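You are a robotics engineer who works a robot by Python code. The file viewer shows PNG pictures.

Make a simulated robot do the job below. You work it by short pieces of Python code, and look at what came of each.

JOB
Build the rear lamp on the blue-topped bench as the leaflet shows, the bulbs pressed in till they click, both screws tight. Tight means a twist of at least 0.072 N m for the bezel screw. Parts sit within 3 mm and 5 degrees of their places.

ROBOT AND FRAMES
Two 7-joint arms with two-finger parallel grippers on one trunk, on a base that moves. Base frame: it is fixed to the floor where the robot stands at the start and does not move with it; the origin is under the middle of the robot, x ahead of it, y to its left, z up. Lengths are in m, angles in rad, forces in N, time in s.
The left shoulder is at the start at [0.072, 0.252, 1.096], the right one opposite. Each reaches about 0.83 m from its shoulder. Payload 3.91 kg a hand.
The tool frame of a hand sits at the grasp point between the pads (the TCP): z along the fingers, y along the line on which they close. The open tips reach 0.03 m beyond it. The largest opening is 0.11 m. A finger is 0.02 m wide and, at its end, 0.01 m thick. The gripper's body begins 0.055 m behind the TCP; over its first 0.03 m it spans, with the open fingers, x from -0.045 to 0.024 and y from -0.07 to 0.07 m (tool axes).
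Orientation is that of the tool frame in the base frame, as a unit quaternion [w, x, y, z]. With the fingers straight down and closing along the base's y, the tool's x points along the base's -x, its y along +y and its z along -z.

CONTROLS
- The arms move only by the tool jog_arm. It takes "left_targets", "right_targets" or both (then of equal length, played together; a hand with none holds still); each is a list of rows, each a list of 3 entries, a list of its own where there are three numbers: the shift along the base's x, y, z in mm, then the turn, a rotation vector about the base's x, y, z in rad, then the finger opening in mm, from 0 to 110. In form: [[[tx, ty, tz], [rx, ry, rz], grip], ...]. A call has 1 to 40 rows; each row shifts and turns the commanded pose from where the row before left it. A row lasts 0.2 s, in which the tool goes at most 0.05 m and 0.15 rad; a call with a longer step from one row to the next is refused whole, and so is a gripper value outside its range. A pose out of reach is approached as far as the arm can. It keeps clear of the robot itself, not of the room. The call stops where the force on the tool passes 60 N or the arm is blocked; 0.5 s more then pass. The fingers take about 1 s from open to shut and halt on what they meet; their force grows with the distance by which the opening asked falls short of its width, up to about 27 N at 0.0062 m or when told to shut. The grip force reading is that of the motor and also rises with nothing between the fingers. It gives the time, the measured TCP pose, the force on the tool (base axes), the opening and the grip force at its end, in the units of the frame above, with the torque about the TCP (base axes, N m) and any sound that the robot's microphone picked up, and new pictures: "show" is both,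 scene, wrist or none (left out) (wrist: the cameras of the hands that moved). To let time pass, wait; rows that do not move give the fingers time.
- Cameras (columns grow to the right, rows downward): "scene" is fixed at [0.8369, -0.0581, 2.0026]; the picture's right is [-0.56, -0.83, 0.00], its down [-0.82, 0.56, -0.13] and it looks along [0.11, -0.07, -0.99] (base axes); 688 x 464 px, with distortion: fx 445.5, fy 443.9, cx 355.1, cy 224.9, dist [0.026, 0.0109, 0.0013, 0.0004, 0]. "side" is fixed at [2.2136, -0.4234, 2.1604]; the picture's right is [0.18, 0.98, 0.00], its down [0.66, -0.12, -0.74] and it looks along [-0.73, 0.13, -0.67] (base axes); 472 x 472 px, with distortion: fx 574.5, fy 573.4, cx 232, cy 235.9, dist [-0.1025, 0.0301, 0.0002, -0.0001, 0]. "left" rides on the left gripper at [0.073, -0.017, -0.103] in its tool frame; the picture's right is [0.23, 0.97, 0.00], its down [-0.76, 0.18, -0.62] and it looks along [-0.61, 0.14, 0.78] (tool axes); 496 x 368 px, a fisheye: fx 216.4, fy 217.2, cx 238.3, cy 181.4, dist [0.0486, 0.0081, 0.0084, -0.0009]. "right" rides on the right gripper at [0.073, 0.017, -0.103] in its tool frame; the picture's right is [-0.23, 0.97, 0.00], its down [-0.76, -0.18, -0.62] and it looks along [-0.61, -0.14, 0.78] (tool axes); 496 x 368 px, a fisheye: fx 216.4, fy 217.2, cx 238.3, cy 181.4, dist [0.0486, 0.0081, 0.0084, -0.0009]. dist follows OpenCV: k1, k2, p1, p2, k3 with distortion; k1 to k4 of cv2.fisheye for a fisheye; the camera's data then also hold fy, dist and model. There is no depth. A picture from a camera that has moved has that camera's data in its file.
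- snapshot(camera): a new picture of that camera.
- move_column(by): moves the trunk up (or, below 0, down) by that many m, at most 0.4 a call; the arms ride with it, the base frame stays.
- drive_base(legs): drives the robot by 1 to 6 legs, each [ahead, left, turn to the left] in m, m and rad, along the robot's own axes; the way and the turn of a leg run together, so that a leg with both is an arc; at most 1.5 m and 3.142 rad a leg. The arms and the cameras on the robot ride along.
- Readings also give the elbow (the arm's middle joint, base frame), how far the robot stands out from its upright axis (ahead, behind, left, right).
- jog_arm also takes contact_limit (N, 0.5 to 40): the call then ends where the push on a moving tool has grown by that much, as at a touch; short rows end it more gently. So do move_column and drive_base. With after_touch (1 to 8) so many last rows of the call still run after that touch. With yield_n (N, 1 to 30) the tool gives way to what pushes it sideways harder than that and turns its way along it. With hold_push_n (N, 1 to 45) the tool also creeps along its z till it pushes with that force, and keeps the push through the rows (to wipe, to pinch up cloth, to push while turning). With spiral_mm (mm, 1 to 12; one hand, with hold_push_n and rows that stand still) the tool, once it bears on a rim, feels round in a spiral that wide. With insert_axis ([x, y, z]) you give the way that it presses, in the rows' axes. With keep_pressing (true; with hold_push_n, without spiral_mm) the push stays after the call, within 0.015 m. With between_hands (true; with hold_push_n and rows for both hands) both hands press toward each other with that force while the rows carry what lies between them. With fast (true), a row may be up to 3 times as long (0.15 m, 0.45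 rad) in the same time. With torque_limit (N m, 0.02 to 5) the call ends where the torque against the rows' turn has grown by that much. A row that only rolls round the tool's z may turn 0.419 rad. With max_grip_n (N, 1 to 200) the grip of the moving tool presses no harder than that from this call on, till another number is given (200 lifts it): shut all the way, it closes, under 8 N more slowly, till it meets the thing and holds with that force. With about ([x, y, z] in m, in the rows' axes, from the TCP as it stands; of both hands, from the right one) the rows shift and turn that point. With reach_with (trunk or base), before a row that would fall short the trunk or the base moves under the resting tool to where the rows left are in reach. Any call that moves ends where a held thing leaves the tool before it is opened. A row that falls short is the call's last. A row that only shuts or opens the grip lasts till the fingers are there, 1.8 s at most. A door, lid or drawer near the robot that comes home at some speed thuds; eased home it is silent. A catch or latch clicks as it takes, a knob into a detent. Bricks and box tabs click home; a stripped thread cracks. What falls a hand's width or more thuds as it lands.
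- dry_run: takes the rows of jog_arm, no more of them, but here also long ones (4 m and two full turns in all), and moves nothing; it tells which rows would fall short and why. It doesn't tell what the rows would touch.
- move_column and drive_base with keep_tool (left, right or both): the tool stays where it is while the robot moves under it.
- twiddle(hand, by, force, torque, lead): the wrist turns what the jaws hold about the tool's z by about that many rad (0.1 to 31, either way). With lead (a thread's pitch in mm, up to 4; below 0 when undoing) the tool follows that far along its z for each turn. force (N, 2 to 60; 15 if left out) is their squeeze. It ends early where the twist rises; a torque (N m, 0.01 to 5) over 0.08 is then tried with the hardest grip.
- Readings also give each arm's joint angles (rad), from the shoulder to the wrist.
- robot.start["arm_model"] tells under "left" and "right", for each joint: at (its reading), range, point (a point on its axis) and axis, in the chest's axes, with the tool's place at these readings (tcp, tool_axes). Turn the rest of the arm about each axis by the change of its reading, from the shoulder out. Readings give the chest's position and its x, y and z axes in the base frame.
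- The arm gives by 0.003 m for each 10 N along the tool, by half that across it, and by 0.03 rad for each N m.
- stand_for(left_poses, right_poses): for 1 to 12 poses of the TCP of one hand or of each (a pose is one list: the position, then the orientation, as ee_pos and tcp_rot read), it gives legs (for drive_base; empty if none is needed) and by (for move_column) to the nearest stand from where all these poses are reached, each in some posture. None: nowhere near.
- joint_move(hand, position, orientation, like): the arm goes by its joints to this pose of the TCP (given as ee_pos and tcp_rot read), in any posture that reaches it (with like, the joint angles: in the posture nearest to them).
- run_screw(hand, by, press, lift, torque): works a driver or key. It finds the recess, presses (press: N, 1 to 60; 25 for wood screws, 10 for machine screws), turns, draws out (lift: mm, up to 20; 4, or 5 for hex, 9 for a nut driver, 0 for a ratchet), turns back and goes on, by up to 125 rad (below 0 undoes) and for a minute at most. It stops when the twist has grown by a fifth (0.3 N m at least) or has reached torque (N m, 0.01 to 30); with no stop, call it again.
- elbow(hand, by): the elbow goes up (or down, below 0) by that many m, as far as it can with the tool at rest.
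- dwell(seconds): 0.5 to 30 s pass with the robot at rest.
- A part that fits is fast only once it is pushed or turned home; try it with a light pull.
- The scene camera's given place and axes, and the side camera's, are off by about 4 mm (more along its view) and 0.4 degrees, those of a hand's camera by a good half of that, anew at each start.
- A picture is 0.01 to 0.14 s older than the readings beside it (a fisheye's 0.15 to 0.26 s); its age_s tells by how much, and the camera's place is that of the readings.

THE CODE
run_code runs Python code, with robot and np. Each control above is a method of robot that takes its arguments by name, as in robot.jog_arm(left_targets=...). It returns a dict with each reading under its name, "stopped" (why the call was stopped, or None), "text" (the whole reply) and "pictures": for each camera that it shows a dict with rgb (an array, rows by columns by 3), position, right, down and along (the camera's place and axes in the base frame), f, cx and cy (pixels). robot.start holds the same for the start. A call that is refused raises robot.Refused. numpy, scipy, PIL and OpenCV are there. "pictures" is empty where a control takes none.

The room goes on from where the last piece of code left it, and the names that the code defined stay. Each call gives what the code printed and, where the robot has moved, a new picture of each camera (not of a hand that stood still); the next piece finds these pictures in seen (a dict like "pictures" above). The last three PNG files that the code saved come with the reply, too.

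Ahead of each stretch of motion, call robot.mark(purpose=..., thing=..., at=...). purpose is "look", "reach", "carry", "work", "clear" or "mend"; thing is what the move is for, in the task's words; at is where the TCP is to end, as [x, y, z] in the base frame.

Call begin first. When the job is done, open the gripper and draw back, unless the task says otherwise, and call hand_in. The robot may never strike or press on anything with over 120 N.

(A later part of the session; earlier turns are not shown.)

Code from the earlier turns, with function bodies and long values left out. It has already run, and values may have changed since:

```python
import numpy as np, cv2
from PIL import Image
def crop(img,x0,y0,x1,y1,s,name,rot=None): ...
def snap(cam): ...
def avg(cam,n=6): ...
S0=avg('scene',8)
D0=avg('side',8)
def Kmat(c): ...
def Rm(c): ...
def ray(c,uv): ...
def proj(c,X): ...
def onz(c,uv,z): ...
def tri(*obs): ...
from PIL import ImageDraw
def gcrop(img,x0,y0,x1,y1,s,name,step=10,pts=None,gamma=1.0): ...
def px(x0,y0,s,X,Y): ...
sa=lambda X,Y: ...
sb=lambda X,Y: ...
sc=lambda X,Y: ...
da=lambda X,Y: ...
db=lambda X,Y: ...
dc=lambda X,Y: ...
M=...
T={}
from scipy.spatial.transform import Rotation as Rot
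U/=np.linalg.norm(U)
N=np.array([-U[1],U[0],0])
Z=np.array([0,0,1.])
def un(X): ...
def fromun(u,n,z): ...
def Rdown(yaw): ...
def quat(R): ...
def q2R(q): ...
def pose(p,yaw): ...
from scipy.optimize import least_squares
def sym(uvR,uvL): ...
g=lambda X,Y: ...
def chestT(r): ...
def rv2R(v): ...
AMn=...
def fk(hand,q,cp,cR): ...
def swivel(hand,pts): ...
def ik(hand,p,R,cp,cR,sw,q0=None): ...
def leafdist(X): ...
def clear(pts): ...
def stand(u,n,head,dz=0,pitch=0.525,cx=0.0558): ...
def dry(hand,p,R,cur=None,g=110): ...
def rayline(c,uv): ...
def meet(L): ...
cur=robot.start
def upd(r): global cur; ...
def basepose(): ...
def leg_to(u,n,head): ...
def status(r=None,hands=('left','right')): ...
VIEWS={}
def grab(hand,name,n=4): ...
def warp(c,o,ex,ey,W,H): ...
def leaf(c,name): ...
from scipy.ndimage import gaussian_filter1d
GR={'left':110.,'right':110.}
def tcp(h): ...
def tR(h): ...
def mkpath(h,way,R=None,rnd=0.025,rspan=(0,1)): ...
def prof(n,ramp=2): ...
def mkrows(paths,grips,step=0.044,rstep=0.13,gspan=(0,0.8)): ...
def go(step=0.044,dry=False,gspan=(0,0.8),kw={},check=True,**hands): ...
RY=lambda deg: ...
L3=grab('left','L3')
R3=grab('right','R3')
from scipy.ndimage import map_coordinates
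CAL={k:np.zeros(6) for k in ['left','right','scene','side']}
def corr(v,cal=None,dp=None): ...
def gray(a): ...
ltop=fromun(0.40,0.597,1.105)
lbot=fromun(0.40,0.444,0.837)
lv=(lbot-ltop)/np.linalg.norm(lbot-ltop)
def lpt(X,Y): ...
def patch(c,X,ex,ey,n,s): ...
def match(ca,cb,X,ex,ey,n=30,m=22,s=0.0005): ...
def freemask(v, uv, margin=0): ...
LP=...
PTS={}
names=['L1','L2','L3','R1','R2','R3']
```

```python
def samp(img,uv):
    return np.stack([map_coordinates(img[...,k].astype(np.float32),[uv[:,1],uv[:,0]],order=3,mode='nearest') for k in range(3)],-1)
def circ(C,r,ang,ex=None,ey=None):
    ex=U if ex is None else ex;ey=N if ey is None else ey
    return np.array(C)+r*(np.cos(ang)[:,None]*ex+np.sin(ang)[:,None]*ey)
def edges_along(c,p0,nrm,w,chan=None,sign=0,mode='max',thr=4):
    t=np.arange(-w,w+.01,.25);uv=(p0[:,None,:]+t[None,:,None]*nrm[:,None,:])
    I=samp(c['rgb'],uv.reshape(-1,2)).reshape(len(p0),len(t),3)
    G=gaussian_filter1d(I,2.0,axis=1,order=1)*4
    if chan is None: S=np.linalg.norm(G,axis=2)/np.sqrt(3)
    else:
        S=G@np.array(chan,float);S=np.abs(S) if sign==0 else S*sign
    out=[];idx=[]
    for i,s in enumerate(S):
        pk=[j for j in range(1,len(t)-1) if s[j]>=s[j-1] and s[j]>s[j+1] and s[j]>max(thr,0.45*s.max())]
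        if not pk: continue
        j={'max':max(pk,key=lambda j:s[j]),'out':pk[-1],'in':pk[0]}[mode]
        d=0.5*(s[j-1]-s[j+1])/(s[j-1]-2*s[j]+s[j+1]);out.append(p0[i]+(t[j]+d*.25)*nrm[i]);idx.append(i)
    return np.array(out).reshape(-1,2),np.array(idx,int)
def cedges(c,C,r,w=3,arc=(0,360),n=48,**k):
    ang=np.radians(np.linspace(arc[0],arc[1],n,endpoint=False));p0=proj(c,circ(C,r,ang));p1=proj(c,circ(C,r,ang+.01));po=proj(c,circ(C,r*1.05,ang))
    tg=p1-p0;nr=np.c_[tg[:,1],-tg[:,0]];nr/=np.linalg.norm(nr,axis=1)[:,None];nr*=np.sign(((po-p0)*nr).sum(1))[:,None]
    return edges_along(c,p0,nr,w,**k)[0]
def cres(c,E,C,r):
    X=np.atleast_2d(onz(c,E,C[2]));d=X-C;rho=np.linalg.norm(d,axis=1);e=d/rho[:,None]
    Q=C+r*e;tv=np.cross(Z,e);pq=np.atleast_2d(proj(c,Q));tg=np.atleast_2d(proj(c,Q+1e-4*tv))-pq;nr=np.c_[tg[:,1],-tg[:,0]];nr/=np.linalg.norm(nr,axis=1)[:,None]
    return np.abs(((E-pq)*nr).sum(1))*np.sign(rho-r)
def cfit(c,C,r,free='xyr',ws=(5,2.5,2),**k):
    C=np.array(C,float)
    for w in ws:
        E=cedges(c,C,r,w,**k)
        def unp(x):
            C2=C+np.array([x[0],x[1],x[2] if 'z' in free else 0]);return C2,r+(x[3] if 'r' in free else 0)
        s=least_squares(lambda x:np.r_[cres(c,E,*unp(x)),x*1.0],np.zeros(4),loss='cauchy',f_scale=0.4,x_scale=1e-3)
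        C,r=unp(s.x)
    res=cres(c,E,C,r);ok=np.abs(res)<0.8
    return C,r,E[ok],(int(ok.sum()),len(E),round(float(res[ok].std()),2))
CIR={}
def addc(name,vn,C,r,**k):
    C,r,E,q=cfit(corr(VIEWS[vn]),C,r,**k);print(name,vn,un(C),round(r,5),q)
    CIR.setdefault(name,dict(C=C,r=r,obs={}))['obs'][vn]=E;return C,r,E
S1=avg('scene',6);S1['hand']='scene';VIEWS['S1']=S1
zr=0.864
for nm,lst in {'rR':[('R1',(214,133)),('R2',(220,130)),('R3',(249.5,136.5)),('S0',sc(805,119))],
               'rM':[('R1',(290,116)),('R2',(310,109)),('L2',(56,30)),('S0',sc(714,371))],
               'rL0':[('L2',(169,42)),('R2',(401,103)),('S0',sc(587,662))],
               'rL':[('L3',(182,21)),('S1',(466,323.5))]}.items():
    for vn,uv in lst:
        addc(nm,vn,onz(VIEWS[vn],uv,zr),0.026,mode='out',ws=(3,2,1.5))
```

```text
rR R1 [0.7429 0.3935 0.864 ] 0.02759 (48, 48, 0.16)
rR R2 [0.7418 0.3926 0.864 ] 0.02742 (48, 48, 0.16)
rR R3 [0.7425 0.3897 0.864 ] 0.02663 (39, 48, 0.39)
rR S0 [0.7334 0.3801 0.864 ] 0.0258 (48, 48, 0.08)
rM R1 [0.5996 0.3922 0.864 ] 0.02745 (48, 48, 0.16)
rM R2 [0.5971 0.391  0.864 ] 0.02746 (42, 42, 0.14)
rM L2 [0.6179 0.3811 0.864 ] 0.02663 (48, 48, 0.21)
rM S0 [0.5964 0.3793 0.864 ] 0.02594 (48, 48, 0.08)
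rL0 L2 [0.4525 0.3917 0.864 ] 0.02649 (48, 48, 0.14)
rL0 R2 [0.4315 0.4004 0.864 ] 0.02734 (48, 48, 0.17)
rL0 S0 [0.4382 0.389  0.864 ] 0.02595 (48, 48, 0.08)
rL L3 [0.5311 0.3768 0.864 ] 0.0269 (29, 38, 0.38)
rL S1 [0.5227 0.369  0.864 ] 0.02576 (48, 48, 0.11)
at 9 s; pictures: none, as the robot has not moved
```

```python
for k,(a,b) in M.items():
    if k not in('benchc1','benchc2','benchc3','refl3'): PTS[k]=dict(X=T[k].copy(),obs={'S0':np.array(a),'D0':np.array(b)},sig=0.5)
# leaflet corners in hand views
PTS['lf_bl']=dict(X=fromun(0.40,0.445,0.85),obs={'L3':np.array(px(150,100,7,380,529)),'S0':np.array(sc(442,689))},sig=0.6)
PTS['lf_br']=dict(X=fromun(0.82,0.445,0.85),obs={'R3':np.array(px(100,30,4,613,719)),'D0':np.array(da(551,172))},sig=0.7)
MOUNT={'left':np.array([0.073,-0.017,-0.103]),'right':np.array([0.073,0.017,-0.103])}
for h,vs in [('left',['L1','L2','L3']),('right',['R1','R2','R3'])]:
    print([VIEWS[v]['R'].T@(VIEWS[v]['position']-VIEWS[v]['tcp']) for v in vs])
    print([VIEWS[v]['R'].T@VIEWS[v]['along'] for v in vs])
FING=[('L3',1,-1,(185.1,122.5)),('L3',1,1,(296.6,146.2)),('L3',-1,1,(286.6,168.6)),
      ('R3',1,-1,(181.6,147.6)),('R3',-1,-1,(191.4,170.1)),('R3',1,1,(293.9,124.1)),('R3',-1,1,(296.6,148.8))]
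FG=np.array([0.01,0.03,0.0])
DP={}
def BA(verbose=True,maxn=25):
    global FG
    vn=sorted({v for p in PTS.values() for v in p['obs']}|{v for p in CIR.values() for v in p['obs']})
    hv=[v for v in vn if VIEWS[v]['hand'] in('left','right')]
    idx={};x0=[]
    def add(k,val): idx[k]=slice(len(x0),len(x0)+len(val));x0.extend(val)
    for k in CAL: add(('cal',k),CAL[k]);add(('b',k),[BIAS.get(k,0)*1e-3])
    for v in hv: add(('dp',v),DP.get(v,np.zeros(6)))
    for k,p in PTS.items(): add(('p',k),p['X'])
    for k,p in CIR.items(): add(('c',k),list(p['C'])+[p['r']])
    add('fg',FG);x0=np.array(x0,float)
    blocks=[]
    def cam(x,v): 
        h=VIEWS[v]['hand'];return corr(VIEWS[v],{h:x[idx[('cal',h)]]},x[idx[('dp',v)]] if v in hv else None)
    ck=lambda v:[('cal',VIEWS[v]['hand'])]+([('dp',v)] if v in hv else [])
    for k in CAL:
        sg=np.r_[[.0015,.0015,.002],[.003]*3] if k in('left','right') else np.r_[[.004,.004,.008],[.006]*3]
        blocks.append((('prior',k),[('cal',k),('b',k)],lambda x,k=k,sg=sg:np.r_[x[idx[('cal',k)]]/sg,x[idx[('b',k)]]/0.0008],False))
    for v in hv: blocks.append((('dp',v),[('dp',v)],lambda x,v=v:x[idx[('dp',v)]]/np.r_[[.0004]*3,[.001]*3],False))
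    blocks.append(('fg',['fg'],lambda x:(x[idx['fg']]-[.01,.03,0])/[.002,.003,.0007],False))
    for k,p in PTS.items():
        for v,uv in p['obs'].items():
            blocks.append(((k,v),ck(v)+[('p',k)],lambda x,k=k,v=v,uv=uv,p=p:(proj(cam(x,v),x[idx[('p',k)]])-uv)/p.get('sig',0.35),True))
    for k,p in CIR.items():
        for v,E in p['obs'].items():
            def f(x,k=k,v=v,E=E,p=p):
                c=x[idx[('c',k)]];b=x[idx[('b',VIEWS[v]['hand'])]][0]*1e3*p.get('bias',1)
                return (cres(cam(x,v),E,c[:3],c[3])-b)/(0.25*np.sqrt(48/4))
            blocks.append(((k,v),ck(v)+[('c',k),('b',VIEWS[v]['hand'])],f,False))
    for v,sx,sy,uv in FING:
        def f(x,v=v,sx=sx,sy=sy,uv=uv):
            V=VIEWS[v];g_=x[idx['fg']];h=V['hand']
            return (proj(corr(V,{h:x[idx[('cal',h)]]}),V['position']+V['R']@(np.array([sx*g_[0],sy*(V['w']/2+g_[2]),g_[1]])-MOUNT[h]))-uv)/0.6
        blocks.append((('fing',v,sx,sy),[('cal',VIEWS[v]['hand']),'fg'],f,True))
    for nm,keys,fn in EXTRA: blocks.append((nm,keys,lambda x,keys=keys,fn=fn:np.atleast_1d(fn(*[x[idx[k]] for k in keys])),False))
    x=x0.copy()
    for it in range(maxn):
        Hs=np.zeros((len(x),len(x)));gv=np.zeros(len(x));cost=0
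        for nm,keys,f,rob in blocks:
            r=f(x);cols=np.unique(np.concatenate([np.arange(len(x))[idx[k]] for k in keys]));J=np.zeros((len(r),len(cols)))
            for a,c_ in enumerate(cols):
                y=x.copy();y[c_]+=1e-6;J[:,a]=(f(y)-r)/1e-6
            w=1/(1+(r@r)/6) if (rob and it>1) else 1
            Hs[np.ix_(cols,cols)]+=w*J.T@J;gv[cols]+=w*J.T@r;cost+=w*r@r
        dx=-np.linalg.solve(Hs+1e2*np.eye(len(x)),gv);x+=dx
        if it>2 and np.abs(dx).max()<3e-5: break
    cov=np.linalg.inv(Hs+1e2*np.eye(len(x)));sd=np.sqrt(np.diag(cov))
    for k in CAL: CAL[k]=x[idx[('cal',k)]].copy();BIAS[k]=x[idx[('b',k)]][0]*1e3
    for v in hv: DP[v]=x[idx[('dp',v)]].copy()
    for k in PTS: PTS[k]['X']=x[idx[('p',k)]].copy();PTS[k]['sd']=sd[idx[('p',k)]]
    for k in CIR: c=x[idx[('c',k)]];CIR[k]['C']=c[:3].copy();CIR[k]['r']=c[3];CIR[k]['sd']=sd[idx[('c',k)]]
    FG=x[idx['fg']].copy()
    if verbose:
        print('iters',it,'cost',round(cost,1),'FG',FG)
        for k in CAL: print(k,(CAL[k]*1e3).round(2),'sd',(sd[idx[('cal',k)]]*1e3).round(2),'bias',round(BIAS[k],2))
        for nm,keys,f,rob in blocks:
            r=f(x)
            if r@r>(7 if rob else 12): print('  big',nm,round(r@r,1),r.round(1) if rob else '')
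BIAS={};EXTRA=[]
import time;t0=time.time();BA();print(time.time()-t0)
for k,p in CIR.items(): print(k,un(p['C']),round(p['r'],4),p['sd'])
for k,p in PTS.items(): print(k,un(p['X']),p['sd'])
```

```text
[array([ 0.0735, -0.0176, -0.1022]), array([ 0.0722, -0.017 , -0.1017]), array([ 0.073 , -0.0166, -0.1034])]
[array([-0.6086,  0.1412,  0.7809]), array([-0.607 ,  0.142 ,  0.7819]), array([-0.6054,  0.1418,  0.7832])]
[array([ 0.0725,  0.0167, -0.1031]), array([ 0.0733,  0.0152, -0.1047]), array([ 0.0725,  0.0164, -0.1035])]
[array([-0.6072, -0.1392,  0.7822]), array([-0.6084, -0.1421,  0.7808]), array([-0.6055, -0.1444,  0.7827])]
iters 5 cost 171.4 FG [0.0099 0.0283 0.0011]
left [-0.31  0.58 -0.17 -4.57 -1.37 -2.38] sd [0.45 0.81 1.1  2.58 2.29 1.56] bias 1.4
right [-0.78  0.02  1.56 -0.01  3.78  6.56] sd [0.4  0.79 1.06 1.95 1.95 1.68] bias 1.67
scene [ 0.66  0.05  2.89  3.98  1.74 -4.12] sd [3.08 3.31 2.97 2.91 2.81 2.45] bias 1.0
side [ 0.46  1.05 -0.61 -1.65  2.49 -4.39] sd [3.52 3.78 6.55 3.38 1.87 3.67] bias 0.0
  big ('dp', 'L2') 25.2 
  big ('rR', 'R3') 15.9 
2.434053659439087
rR [0.7365 0.385  0.8815] 0.0227 [0.0007 0.0004 0.0017 0.0003]
rM [0.6016 0.3838 0.8846] 0.0229 [0.0005 0.0004 0.0015 0.0004]
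rL0 [0.4469 0.3933 0.8856] 0.0229 [0.0005 0.0005 0.0015 0.0003]
rL [0.5283 0.3737 0.8827] 0.0231 [0.0005 0.0005 0.002  0.0003]
lf_5 [0.4288 0.5105 0.965 ] [0.0008 0.0007 0.0015]
lf_6 [0.5253 0.5129 0.963 ] [0.0024 0.001  0.0025]
lf_2x [0.5989 0.5074 0.9602] [0.0009 0.0006 0.0015]
lf_d5a [0.4377 0.4755 0.9057] [0.0007 0.0006 0.0016]
lf_d5b [0.4893 0.4771 0.9095] [0.0006 0.0006 0.0014]
lf_d6a [0.5358 0.4769 0.9102] [0.0008 0.0006 0.0015]
lf_d6b [0.6038 0.4752 0.9048] [0.0007 0.0006 0.0014]
lf_d7a [0.6465 0.4818 0.9158] [0.0008 0.0006 0.0015]
lf_d7b [0.6994 0.4798 0.9174] [0.0089 0.0045 0.0118]
lf_d8a [0.7469 0.4682 0.9116] [0.014  0.0037 0.0175]
lf_d8b [0.7953 0.4729 0.9201] [0.0179 0.0016 0.0192]
lf_d2a [0.5441 0.5464 1.0185] [0.0026 0.0009 0.002 ]
h_hole_far [0.6571 0.7761 0.8524] [0.0018 0.0015 0.008 ]
h_hole_near [0.4009 0.8053 0.8519] [0.0018 0.0019 0.0088]
h_c1 [0.6744 0.8191 0.8525] [0.0019 0.0016 0.0079]
h_c2 [0.6653 0.7301 0.848 ] [0.0017 0.0016 0.0081]
h_c3 [0.3832 0.7607 0.8506] [0.0018 0.0019 0.009 ]
h_c4 [0.3947 0.8516 0.8521] [0.0018 0.0021 0.0088]
sock_far [0.6066 0.7809 0.8607] [0.0017 0.0015 0.0081]
sock_mid [0.5286 0.7896 0.8612] [0.0017 0.0016 0.0083]
sock_near [0.451  0.7988 0.8618] [0.0017 0.0017 0.0086]
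bz_hole1 [1.0523 0.7405 0.8687] [0.0025 0.0027 0.0072]
bz_hole2 [0.7943 0.7402 0.8695] [0.0019 0.0018 0.0076]
bz_c1 [1.0637 0.7861 0.8663] [0.0027 0.0027 0.0071]
bz_c2 [1.065  0.696  0.8655] [0.0024 0.0028 0.0072]
bz_c3 [0.784  0.6958 0.8674] [0.0018 0.0018 0.0077]
bz_c4 [0.7831 0.7855 0.8674] [0.002  0.0018 0.0076]
white_top [0.9301 0.6194 0.8836] [0.0019 0.0025 0.0073]
bulb_or [0.9949 0.4177 0.8728] [0.0018 0.0033 0.0076]
bulb_1 [1.0533 0.4178 0.872 ] [0.0019 0.0036 0.0075]
bulb_3 [0.9359 0.4182 0.8724] [0.0017 0.0031 0.0077]
screw1 [1.0559 0.5288 0.864 ] [0.0021 0.0033 0.0074]
screw2 [1.0117 0.5295 0.8642] [0.002  0.0031 0.0075]
lf_base1 [0.8262 0.6404 0.8359] [0.0018 0.0021 0.0079]
lf_base2 [0.4036 0.6397 0.8367] [0.0019 0.0015 0.0093]
lf_top1 [0.8272 0.6004 1.1044] [0.0016 0.002  0.006 ]
lf_top2 [0.4042 0.599  1.1   ] [0.0019 0.0013 0.0075]
tip [0.2445 0.549  0.8414] [0.0029 0.0019 0.0104]
orange_top [0.2928 0.7833 0.88  ] [0.0019 0.0023 0.0091]
red_top [0.254  0.6832 0.8806] [0.0022 0.0022 0.0096]
lf_bl [0.4062 0.4495 0.8604] [0.0008 0.0015 0.0025]
lf_br [0.8327 0.4559 0.8471] [0.0044 0.0018 0.0046]
at 9 s; pictures: none, as the robot has not moved
```

```python
r=robot.snapshot(camera='left');print(r['text']);print(r['pictures']['left']['position'],L3['position'],cur['left_ee_pos'],cur['left_tcp_rot'])
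def cam(v): return corr(VIEWS[v],dp=DP.get(v))
def tile(items,name,s=8,half=22):
    ims=[]
    for v,ctr,pts,pts2 in items:
        x0,y0=int(ctr[0])-half,int(ctr[1])-half
        im=Image.fromarray(VIEWS[v]['rgb']).crop((x0,y0,x0+2*half,y0+2*half)).resize((2*half*s,2*half*s),Image.BICUBIC);d=ImageDraw.Draw(im)
        for PP,col in [(pts,(255,0,255)),(pts2,(0,255,0))]:
            if PP is None: continue
            for u,v_ in np.atleast_2d(PP):
                X=(u-x0+.5)*s;Y=(v_-y0+.5)*s;d.ellipse([X-1,Y-1,X+1,Y+1],fill=col)
        d.text((3,3),v,fill=(255,255,0));ims.append(np.array(im))
    k=min(len(ims),max(1,1400//(2*half*s)))
    while len(ims)%k: ims.append(ims[0]*0)
    Image.fromarray(np.vstack([np.hstack(ims[i:i+k]) for i in range(0,len(ims),k)])).save(name)
A48=np.linspace(0,2*np.pi,48)
it=[(v,proj(cam(v),p['C']),E,proj(cam(v),circ(p['C'],p['r'],A48))) for k,p in CIR.items() for v,E in p['obs'].items()]
tile([i for i in it if i[0] not in('R3','L3')],'a.png',s=6,half=27)
tile([i for i in it if i[0] in('R3','L3')],'b.png',s=7,half=45)
print({k:(v*1e3).round(1) for k,v in DP.items()})
```

```text
taken
[ 0.5669 -0.224   1.0393] [ 0.5669 -0.224   1.0393] [0.5653, -0.1491, 0.936] [0.002, -0.634, 0.773, -0.001]
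{'L1': array([ 0.1, -0.7,  0.1,  1. ,  0.4,  0.8]), 'L2': array([ 0.2,  1.6, -0.2, -2.5, -0.4, -1.4]), 'L3': array([ 0.3, -1.1, -0.1,  1.2,  0.5,  0.4]), 'R1': array([ 0.2, -0.4,  0. ,  0.9,  0.4,  0.4]), 'R2': array([ 0.3,  0.1,  0.1, -0. ,  0.3,  1.7]), 'R3': array([ 0. ,  0.4, -0. , -1. ,  0.2, -1.2])}
at 9 s; pictures: a.png, b.png
```

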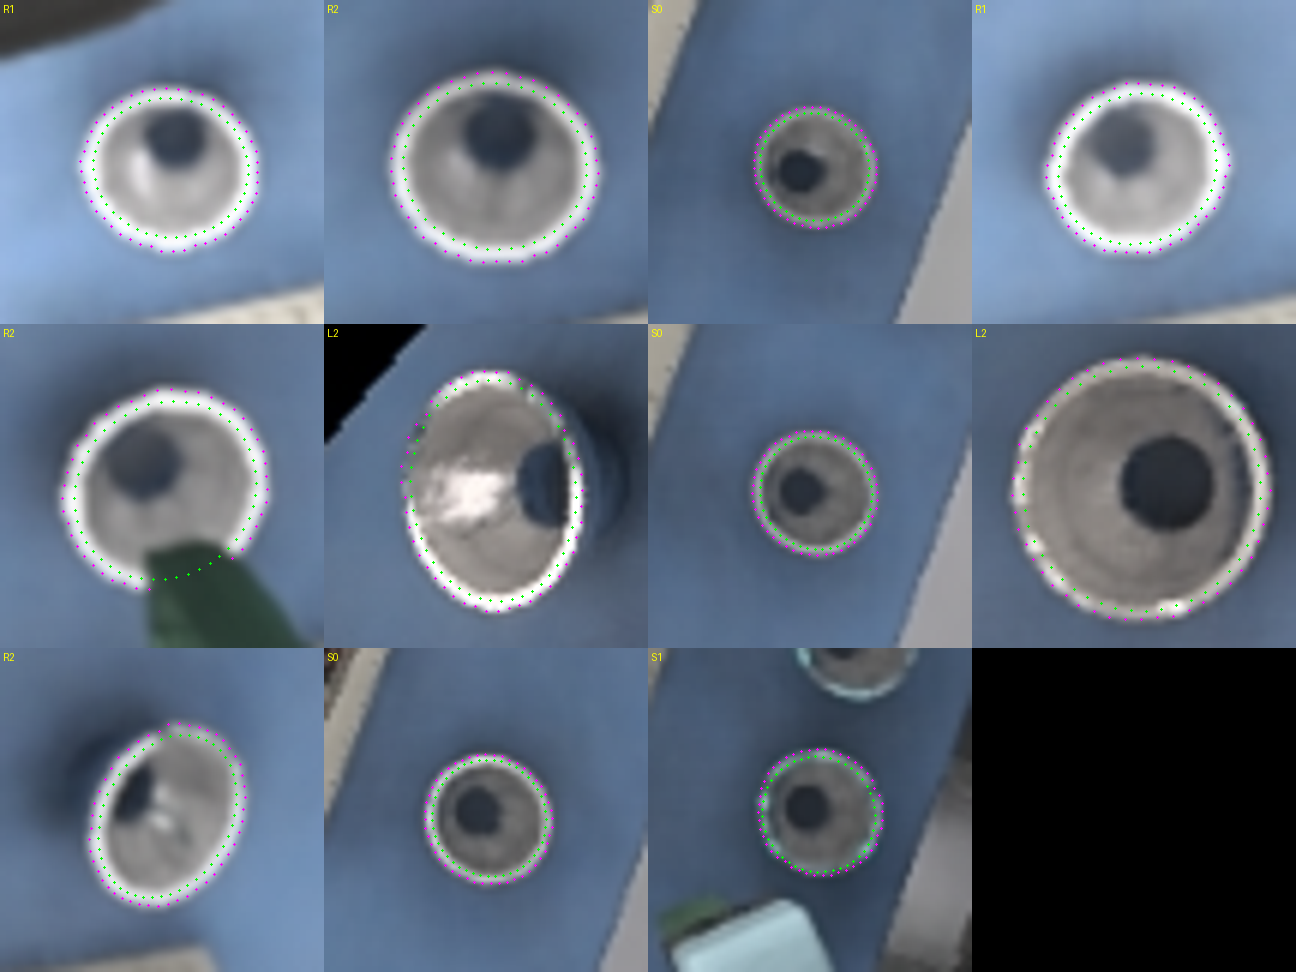

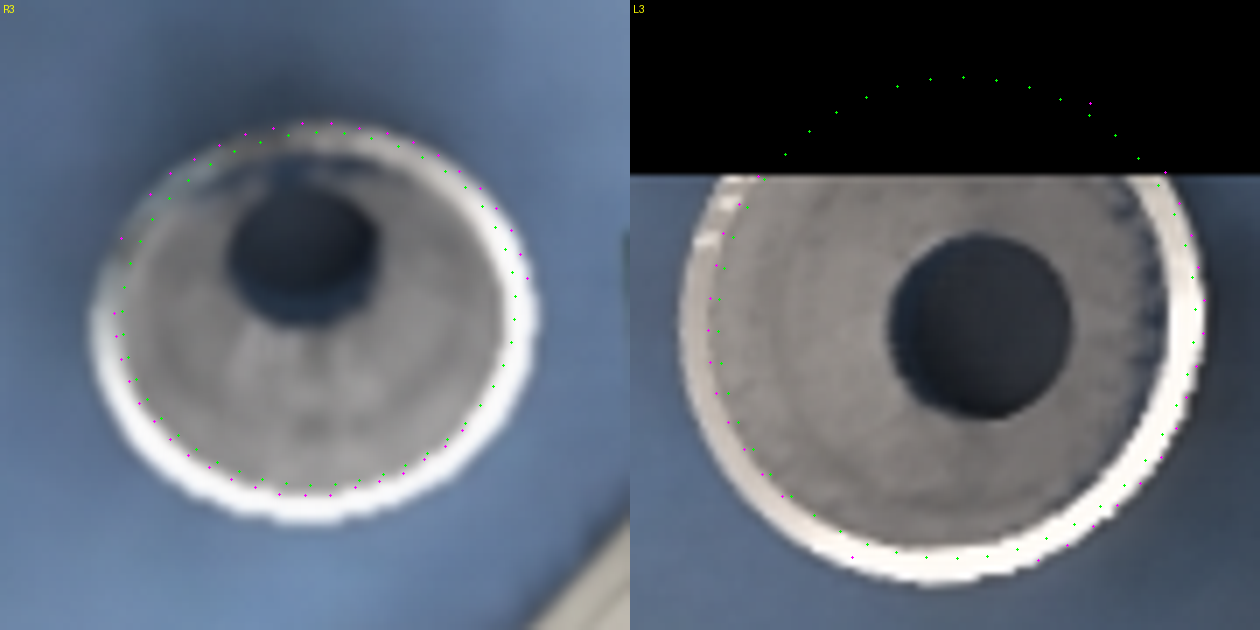

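```python
_ea=edges_along
def edges_along(c,p0,nrm,w,**k):
    E,i=_ea(c,p0,nrm,w,**k)
    if len(E):
        H_,W_=c['rgb'].shape[:2];ok=(E[:,0]>3)&(E[:,0]<W_-4)&(E[:,1]>3)&(E[:,1]<H_-4);return E[ok],i[ok]
    return E,i
addc('rR','R3',onz(cam('R3'),(249.5,136.5),0.883),0.0252,mode='out',ws=(2.5,2,1.5))
addc('rL','L3',onz(cam('L3'),(182,21),0.883),0.0252,mode='out',ws=(2.5,2,1.5))
for k in ['lf_d7b','lf_d8a','lf_d8b']: PTS.pop(k)
BA()
for k,p in CIR.items(): print(k,un(p['C']),round(p['r'],4),p['sd'])
for k in ['lf_bl','lf_br','lf_top1','lf_base1','sock_mid']: print(k,un(PTS[k]['X']),PTS[k]['sd'])
print({k:(v*1e3).round(1) for k,v in DP.items()})
```

```text
rR R3 [0.7375 0.3848 0.883 ] 0.02551 (48, 48, 0.15)
rL L3 [0.5286 0.376  0.883 ] 0.02547 (31, 31, 0.15)
iters 4 cost 108.2 FG [0.0099 0.0287 0.0012]
left [-0.31  0.63 -0.42 -3.11 -1.59 -2.54] sd [0.45 0.81 1.09 2.57 2.27 1.55] bias 0.04
right [-0.59 -0.17  1.41 -0.11  2.66  4.94] sd [0.4  0.79 1.06 1.94 1.95 1.67] bias 0.55
scene [ 0.16  0.38  2.5   5.26  3.48 -1.31] sd [3.08 3.31 2.96 2.9  2.81 2.43] bias 0.26
side [-0.65  0.6   0.82 -0.51  2.46 -1.32] sd [3.52 3.78 6.51 3.37 1.87 3.66] bias 0.0
  big ('dp', 'L2') 24.9 
rR [0.7365 0.384  0.8851] 0.0247 [0.0007 0.0004 0.0017 0.0003]
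rM [0.602  0.3834 0.8852] 0.0248 [0.0005 0.0004 0.0014 0.0003]
rL0 [0.4475 0.3929 0.8856] 0.0246 [0.0005 0.0005 0.0015 0.0003]
rL [0.5289 0.374  0.887 ] 0.0248 [0.0005 0.0005 0.002  0.0003]
lf_bl [0.4067 0.4491 0.8607] [0.0008 0.0015 0.0025]
lf_br [0.8305 0.4539 0.8489] [0.0044 0.0018 0.0046]
lf_top1 [0.8273 0.5993 1.1074] [0.0016 0.002  0.006 ]
lf_base1 [0.8268 0.6389 0.8397] [0.0018 0.0021 0.0079]
sock_mid [0.5303 0.7887 0.8646] [0.0017 0.0015 0.0083]
{'L1': array([ 0.1, -0.7,  0.1,  1.1,  0.3,  0.8]), 'L2': array([ 0.1,  1.6, -0.3, -2.3, -0.5, -1.5]), 'L3': array([ 0.4, -1.1, -0. ,  1.1,  0.6,  0.5]), 'R1': array([ 0.2, -0.2,  0. ,  0.5,  0.4, -0.1]), 'R2': array([ 0.2,  0.3, -0. , -0.5,  0.3,  1.1]), 'R3': array([ 0. ,  0. ,  0.1, -0.1,  0.1, -0.3])}
at 9 s; pictures: none, as the robot has not moved
```

```python
def go(step=0.044,dry=False,gspan=(0,0.8),kw={},check=True,still=1,quiet=False,**hands):
    paths={h:mkpath(h,v['way'],v.get('R'),v.get('rnd',0.025),v.get('rspan',(0,1))) for h,v in hands.items()}
    rows=mkrows(paths,{h:v.get('g') for h,v in hands.items()},step,gspan=gspan)
    for k in rows:
        for i in range(still):
            if len(rows[k])<40: rows[k].append([[0,0,0],[0,0,0],rows[k][-1][2]])
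    if dry or check:
        t=robot.dry_run(**rows)['text']
        if dry: print(len(list(rows.values())[0]),'rows:',t);return
        if t!='every row is in reach': raise Exception('dry: '+t)
    upd(robot.jog_arm(**rows,**kw))
    for h in hands: GR[h]=rows[h+'_targets'][-1][2]
    if not quiet: status(hands=tuple(hands))
def at(C,z): return np.array([C[0],C[1],z])
robot.mark(purpose='reach',thing='reflectors',at=at(CIR['rL']['C'],0.902).tolist())
go(step=0.03,left=dict(way=[at(CIR['rL']['C'],0.934)],R=RY(45),g=76),right=dict(way=[at(CIR['rR']['C'],0.902)],R=RY(-45),g=76))
L4=grab('left','L4');R4=grab('right','R4')
addc('rL','L4',CIR['rL']['C'],0.025,mode='out',ws=(3,2,1.5));addc('rR','R4',CIR['rR']['C'],0.025,mode='out',ws=(3,2,1.5))
tile([(v,proj(cam(v),CIR[k]['C']),CIR[k]['obs'][v],proj(cam(v),circ(CIR[k]['C'],CIR[k]['r'],A48))) for k,v in [('rL','L4'),('rR','R4')]],'a.png',s=5,half=70)
```

```text
t 11.0 stopped None base [0.5325 0.0371] hd -0.009 chest z 1.1189
left tcp [0.529  0.373  0.9336] rv [-0.003  0.003  0.787] F [-0.3, -0.6, 0.3] w 0.0758 g 0.0 sw 0.19 clr 0.131 q [ 2.27  0.26 -1.68  2.15  1.7  -1.42  2.66]
right tcp [0.7364 0.3845 0.904 ] rv [ 0.003  0.001 -0.791] F [0.0, 0.4, 0.7] w 0.0761 g 0.1 sw -0.01 clr 0.126 q [ 2.02  0.93 -1.57  2.42 -1.63  1.57 -0.87]
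  > left joints allow a turn about the tool's z of: [5.585, -0.349]
  > right joints allow a turn about the tool's z of: [3.84, -2.094]
rL L4 [0.5296 0.3744 0.887 ] 0.025 (46, 48, 0.25)
rR R4 [0.737  0.3845 0.8851] 0.02514 (47, 47, 0.29)
at 11 s; pictures: scene, right, left, side, a.png
```

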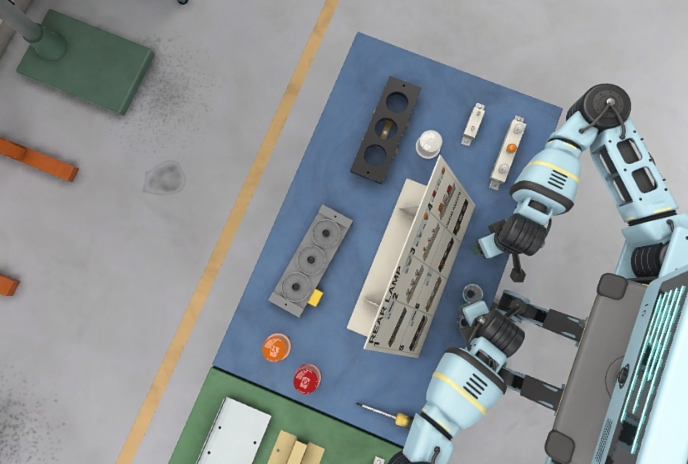

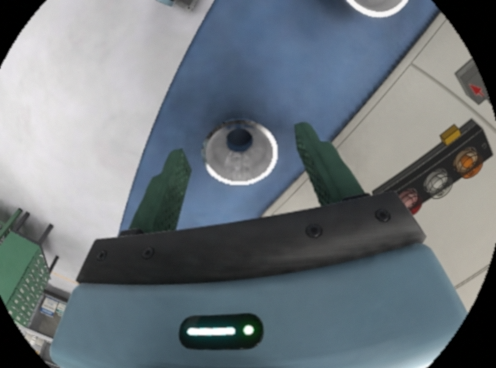

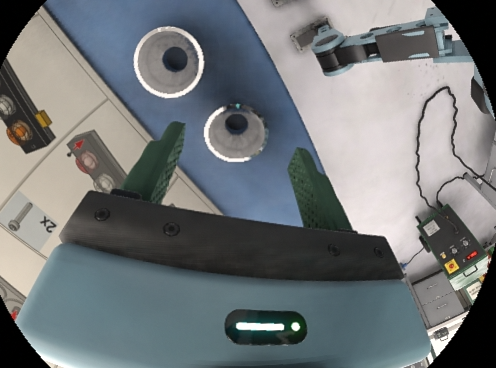

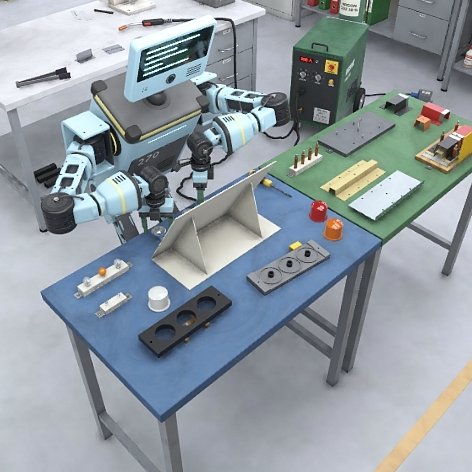

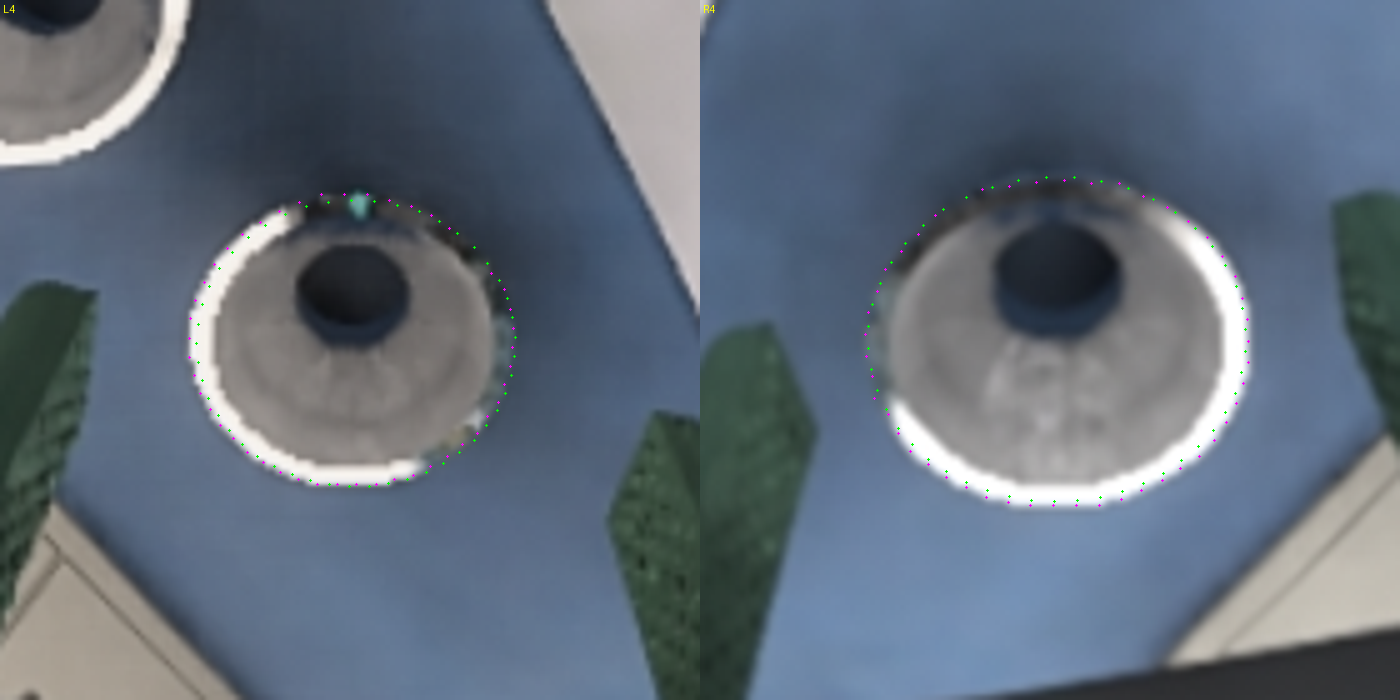

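```python
def grip(maxn=None,n=1,**g):
    rows={h+'_targets':[[[0,0,0],[0,0,0],float(v)]]*n for h,v in g.items()}
    upd(robot.jog_arm(**rows,**({} if maxn is None else dict(max_grip_n=maxn))))
    GR.update({h:float(v) for h,v in g.items()});status(hands=tuple(g))
addc('rM','L4',CIR['rM']['C'],0.025,mode='out',ws=(3,2,1.5))
go(step=0.02,still=0,left=dict(way=[fromun(0.5295,0.3743,0.903)],R=RY(45),g=66))
grip(maxn=10,n=2,left=0,right=0)
L5=grab('left','L5');R5=grab('right','R5')
HELD={}
for h,v,k in [('left','L5','rL'),('right','R5','rR')]:
    c=corr(VIEWS[v]);C,r,E,q=cfit(c,CIR[k]['C'],0.025,mode='out',ws=(3,2,1.5));print(un(C),r,q,VIEWS[v]['R'].T@(C-c['position']+Rm(VIEWS[v]).T@CAL[h][:3])+MOUNT[h])
    HELD[h]=(v,C,E)
tile([(v,proj(cam(v),C),E,None) for v,C,E in HELD.values()],'a.png',s=5,half=70)
```

```text
rM L4 [0.602  0.3848 0.8852] 0.0253 (48, 48, 0.17)
t 12.3 stopped None base [0.5325 0.0371] hd -0.009 chest z 1.1093
left tcp [0.5318 0.3736 0.9029] rv [0.001 0.004 0.786] F [-0.7, -0.3, 0.3] w 0.0662 g 0.1 sw 0.19 clr 0.116 q [ 2.24  0.25 -1.73  2.15  1.63 -1.4   2.68]
  > left joints allow a turn about the tool's z of: [5.585, -0.349]
t 15.8 stopped None base [0.5325 0.0371] hd -0.009 chest z 1.1094
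left tcp [0.5295 0.3739 0.9026] rv [0.003 0.001 0.786] F [-0.8, -0.5, 0.2] w 0.0489 g 8.1 sw 0.19 clr 0.117 q [ 2.24  0.25 -1.73  2.15  1.63 -1.4   2.68]
right tcp [0.7364 0.3841 0.9044] rv [-0.002 -0.006 -0.791] F [-0.7, -0.1, 3.2] w 0.0477 g 8.0 sw -0.02 clr 0.125 q [ 2.05  0.93 -1.55  2.43 -1.59  1.59 -0.87]
  > left joints allow a turn about the tool's z of: [5.585, -0.349]
  > right joints allow a turn about the tool's z of: [3.84, -2.094]
[0.5308 0.3736 0.887 ] 0.024823441518339397 (46, 48, 0.32) [0.0006 0.     0.0157]
[0.7359 0.3835 0.8851] 0.02512296320862565 (37, 40, 0.3) [0.0008 0.0007 0.0186]
at 16 s; pictures: scene, right, left, side, a.png
```

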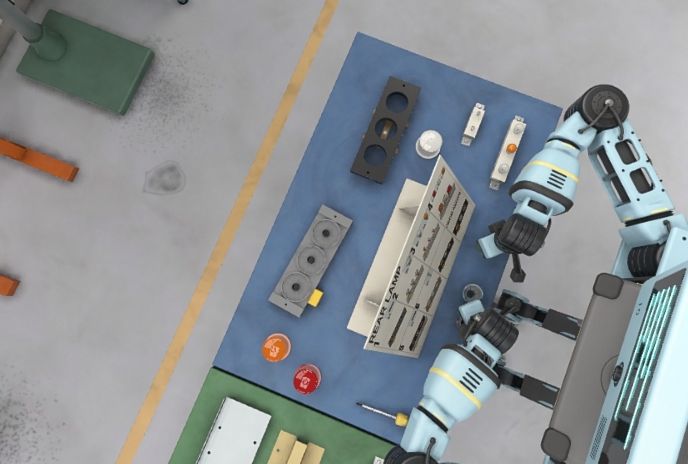

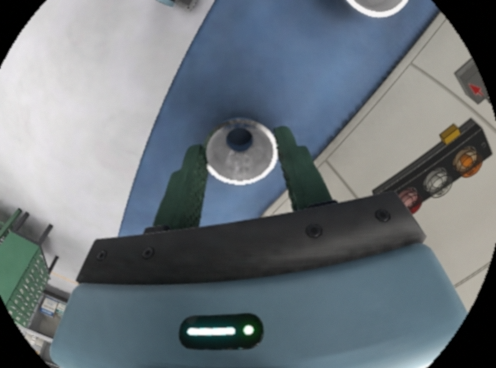

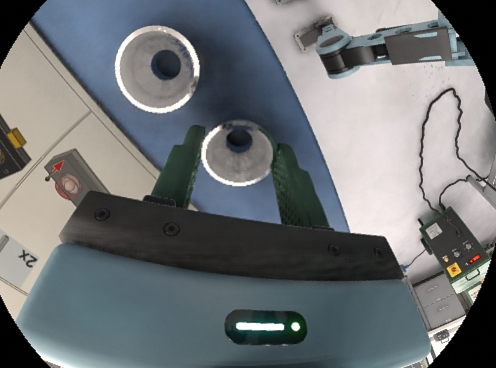

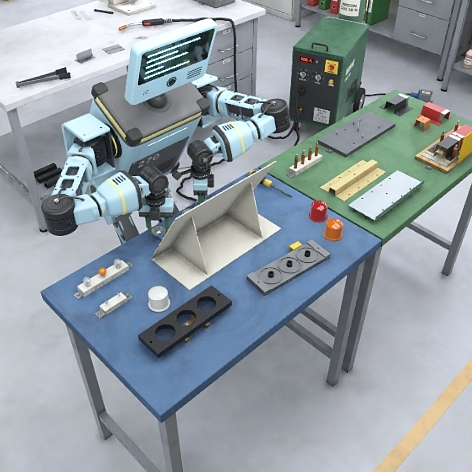

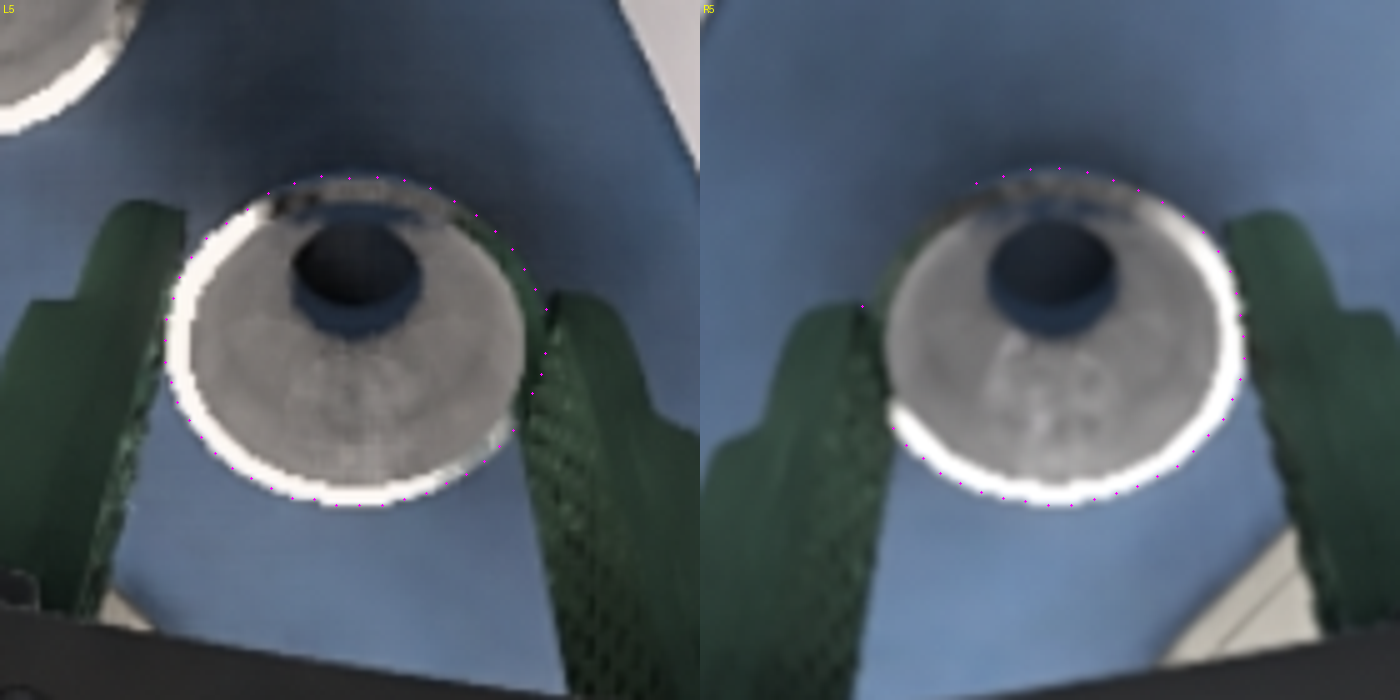

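```python
c=cam('D0');C0=onz(c,dc(142,853),0.885);print(un(C0))
addc('rR','D0',C0,0.025,mode='max',ws=(2,1.5,1.5),arc=(0,360))
tile([('D0',dc(142,853),CIR['rR']['obs']['D0'],None)],'a.png',s=14,half=16)
addc('rM','L5',CIR['rM']['C'],0.025,mode='out',ws=(3,2,1.5))
BA()
for k,p in CIR.items(): print(k,un(p['C']),round(p['r'],4),p['sd'])
for k in ['lf_bl','lf_br','lf_top1','lf_top2','lf_base1','lf_base2','sock_near','sock_mid','sock_far','h_hole_far','h_hole_near']: print(k,un(PTS[k]['X']),PTS[k]['sd'])
def jac(hand,q,cp,cR):
    p,R,pts,axs=fk(hand,q,cp,cR);return p,R,pts,np.vstack([np.cross(axs,p-pts).T,axs.T])
def simpath(hand,q,cp,cR,way,R1=None,n=40):
    q=np.array(q,float);p0,R0,_,_=jac(hand,q,cp,cR);pts=np.array([p0]+list(way));s=np.r_[0,np.cumsum(np.linalg.norm(np.diff(pts,axis=0),axis=1))]
    rv=np.zeros(3) if R1 is None else Rot.from_matrix(R1@R0.T).as_rotvec();rg=AMn[hand]['rg'];cl=[]
    for f in np.linspace(0,1,n)[1:]:
        pt=np.array([np.interp(f*s[-1],s,pts[:,i]) for i in range(3)]);Rt=rv2R(rv*f)@R0
        for it in range(4):
            p,R,P_,J=jac(hand,q,cp,cR);e=np.r_[pt-p,Rot.from_matrix(Rt@R.T).as_rotvec()]
            dq=np.linalg.pinv(J)@e;lim=((q+dq)<rg[:,0])|((q+dq)>rg[:,1])
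            if lim.any(): J=J.copy();J[:,lim]=0;dq=np.linalg.pinv(J,1e-3)@e
            q=np.clip(q+dq,rg[:,0],rg[:,1])
        cl.append(clear(P_))
    return q,swivel(hand,P_),min(cl),np.linalg.norm(e[:3])
cp,cR=chestT(cur)
print(simpath('left',AMn['left']['at'],cp,cR,[fromun(0.437,0.385,0.99),fromun(0.437,0.385,0.935),fromun(0.529,0.374,0.935),tcp('left')],tR('left')),cur['left_joint angles'])
print(simpath('right',AMn['right']['at'],cp,cR,[fromun(0.73,0.38,1.05),tcp('right')],tR('right')),cur['right_joint angles'])
```

```text
[0.7507 0.3941 0.885 ]
rR D0 [0.7526 0.3944 0.885 ] 0.02335 (38, 48, 0.25)
rM L5 [0.6026 0.3841 0.8852] 0.02518 (48, 48, 0.19)
iters 4 cost 146.0 FG [0.0099 0.0285 0.0012]
left [-0.05  0.54 -0.16 -3.69 -2.07 -3.12] sd [0.41 0.79 1.01 2.25 2.07 1.44] bias -0.2
right [-0.44 -0.21  1.14 -1.42  1.96  4.66] sd [0.37 0.77 1.   1.77 1.78 1.61] bias 0.33
scene [-0.57 -0.45 -0.3   5.    2.74 -2.38] sd [3.04 3.3  2.7  2.85 2.75 2.23] bias 0.1
side [-0.57 -1.2  13.87  4.73  4.02 -0.67] sd [3.47 3.73 4.68 2.05 1.82 3.52] bias -0.38
  big ('dp', 'L2') 30.8 
rR [0.7371 0.3847 0.8844] 0.0251 [0.0005 0.0003 0.0015 0.0002]
rM [0.6021 0.384  0.885 ] 0.0253 [0.0004 0.0004 0.0013 0.0002]
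rL0 [0.4473 0.3934 0.8853] 0.025 [0.0004 0.0004 0.0014 0.0003]
rL [0.5291 0.3742 0.8851] 0.0253 [0.0003 0.0004 0.0014 0.0002]
lf_bl [0.4061 0.4496 0.8599] [0.0007 0.0015 0.0024]
lf_br [0.8233 0.4488 0.8581] [0.0022 0.0011 0.0025]
lf_top1 [0.8236 0.6017 1.1198] [0.0014 0.0012 0.0024]
lf_top2 [0.4062 0.6012 1.1162] [0.0015 0.0013 0.0032]
lf_base1 [0.8227 0.641  0.8564] [0.0016 0.0013 0.0029]
lf_base2 [0.4062 0.6412 0.8579] [0.0015 0.0014 0.0037]
sock_near [0.4531 0.7978 0.8813] [0.0016 0.0015 0.0035]
sock_mid [0.5296 0.7886 0.8806] [0.0015 0.0014 0.0033]
sock_far [0.6065 0.7799 0.8801] [0.0015 0.0014 0.0031]
h_hole_far [0.6563 0.775  0.872 ] [0.0015 0.0014 0.003 ]
h_hole_near [0.4038 0.8043 0.8716] [0.0016 0.0016 0.0036]
(array([ 2.2006,  0.2583, -1.6882,  2.1534,  1.6099, -1.4408,  2.6836]), np.float64(0.1371861396205356), np.float64(0.11404464400951739), np.float64(1.6354916725488951e-12)) [2.243, 0.246, -1.726, 2.147, 1.632, -1.395, 2.681]
(array([ 1.7244,  0.8866, -1.1924,  2.427 , -1.652 ,  1.8058, -0.8747]), np.float64(-0.2443974130888782), np.float64(0.12590499866814067), np.float64(2.9339609620478363e-13)) [2.047, 0.932, -1.548, 2.426, -1.593, 1.587, -0.871]
at 16 s; pictures: a.png
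```

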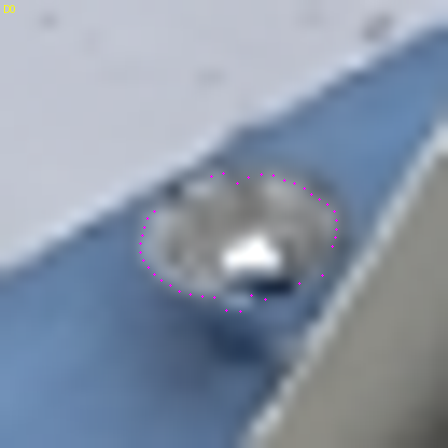

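```python
def leafdist(X):
    X=np.atleast_2d(X);u=X@U;n=X@N;z=X[:,2]
    du=np.maximum(0,np.maximum(0.404-u,u-0.826))
    poly=[(0.447,0.857),(0.601,1.12),(0.641,0.857)]
    d=np.full(len(X),9.)
    for a,b in zip(poly[:-1],poly[1:]):
        a=np.array(a);b=np.array(b);Pn=np.c_[n,z];t=np.clip((Pn-a)@(b-a)/((b-a)@(b-a)),0,1)
        d=np.minimum(d,np.linalg.norm(Pn-a-t[:,None]*(b-a),axis=1))
    return np.hypot(du,d)
A=dict(left=dict(way=[fromun(0.529,0.374,0.97),fromun(0.36,0.40,1.0),fromun(0.27,0.46,1.0)],R=RY(20),rspan=(0.2,1)),
       right=dict(way=[fromun(0.736,0.385,0.98),fromun(0.72,0.47,1.17),fromun(0.68,0.56,1.205)],R=RY(-45)))
go(dry=True,**A)
robot.mark(purpose='carry',thing='reflectors',at=fromun(0.453,0.798,0.916).tolist())
go(**A)
```

```text
12 rows: every row is in reach
t 18.6 stopped None base [0.5325 0.0371] hd -0.009 chest z 1.1109
left tcp [0.2706 0.4615 0.9987] rv [-0.004 -0.001  0.352] F [0.2, 0.2, -0.3] w 0.0489 g 8.6 sw -0.02 clr 0.144 q [ 2.32  1.06 -1.56  2.15  1.79 -1.69  1.46]
right tcp [0.6799 0.5605 1.2031] rv [ 0.006  0.005 -0.779] F [-0.3, -1.1, 0.1] w 0.0477 g 7.8 sw 0.06 clr 0.186 q [ 2.62  0.41 -1.5   1.3  -1.16  1.96 -1.39]
  > left joints allow a turn about the tool's z of: [4.363, -1.571]
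  > right joints allow a turn about the tool's z of: [4.538, -1.571]
at 19 s; pictures: scene, right, left, side
```

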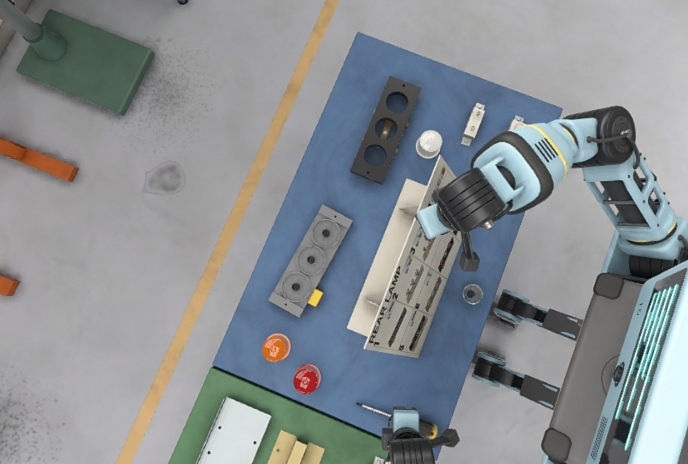

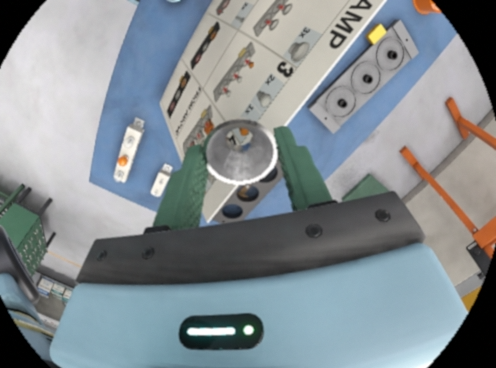

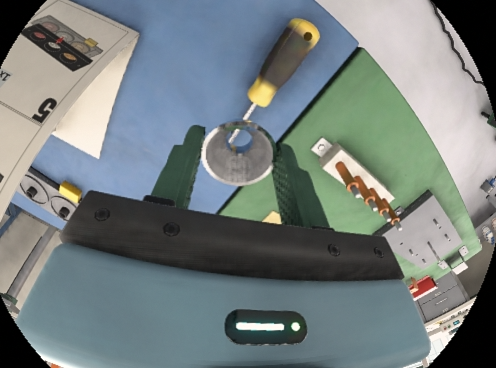

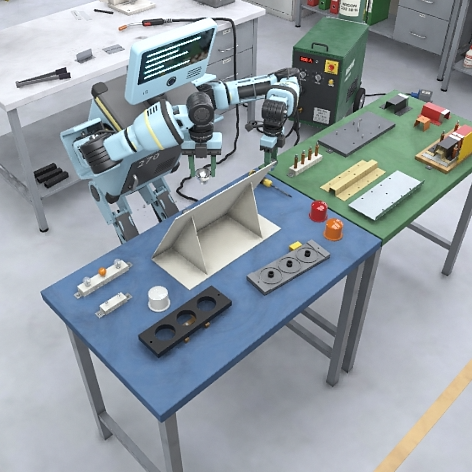

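```python
L6=grab('left','L6');R6=grab('right','R6')
D1=avg('side',6);D1['hand']='side';VIEWS['D1']=D1
gcrop(D1['rgb'],70,80,230,250,7,'a.png')
gcrop(D0['rgb'],170,60,300,200,7,'b.png')
print(cur['chest position'],cur['chest axes'])
leaf(cam('R6'),'c.png')
```

```text
[0.3751, -0.3922, 1.1109] [[0.7282, 0.4737, -0.4953], [-0.5453, 0.8383, 0.0001], [0.4153, 0.27, 0.8687]]
at 19 s; pictures: a.png, b.png, c.png
```

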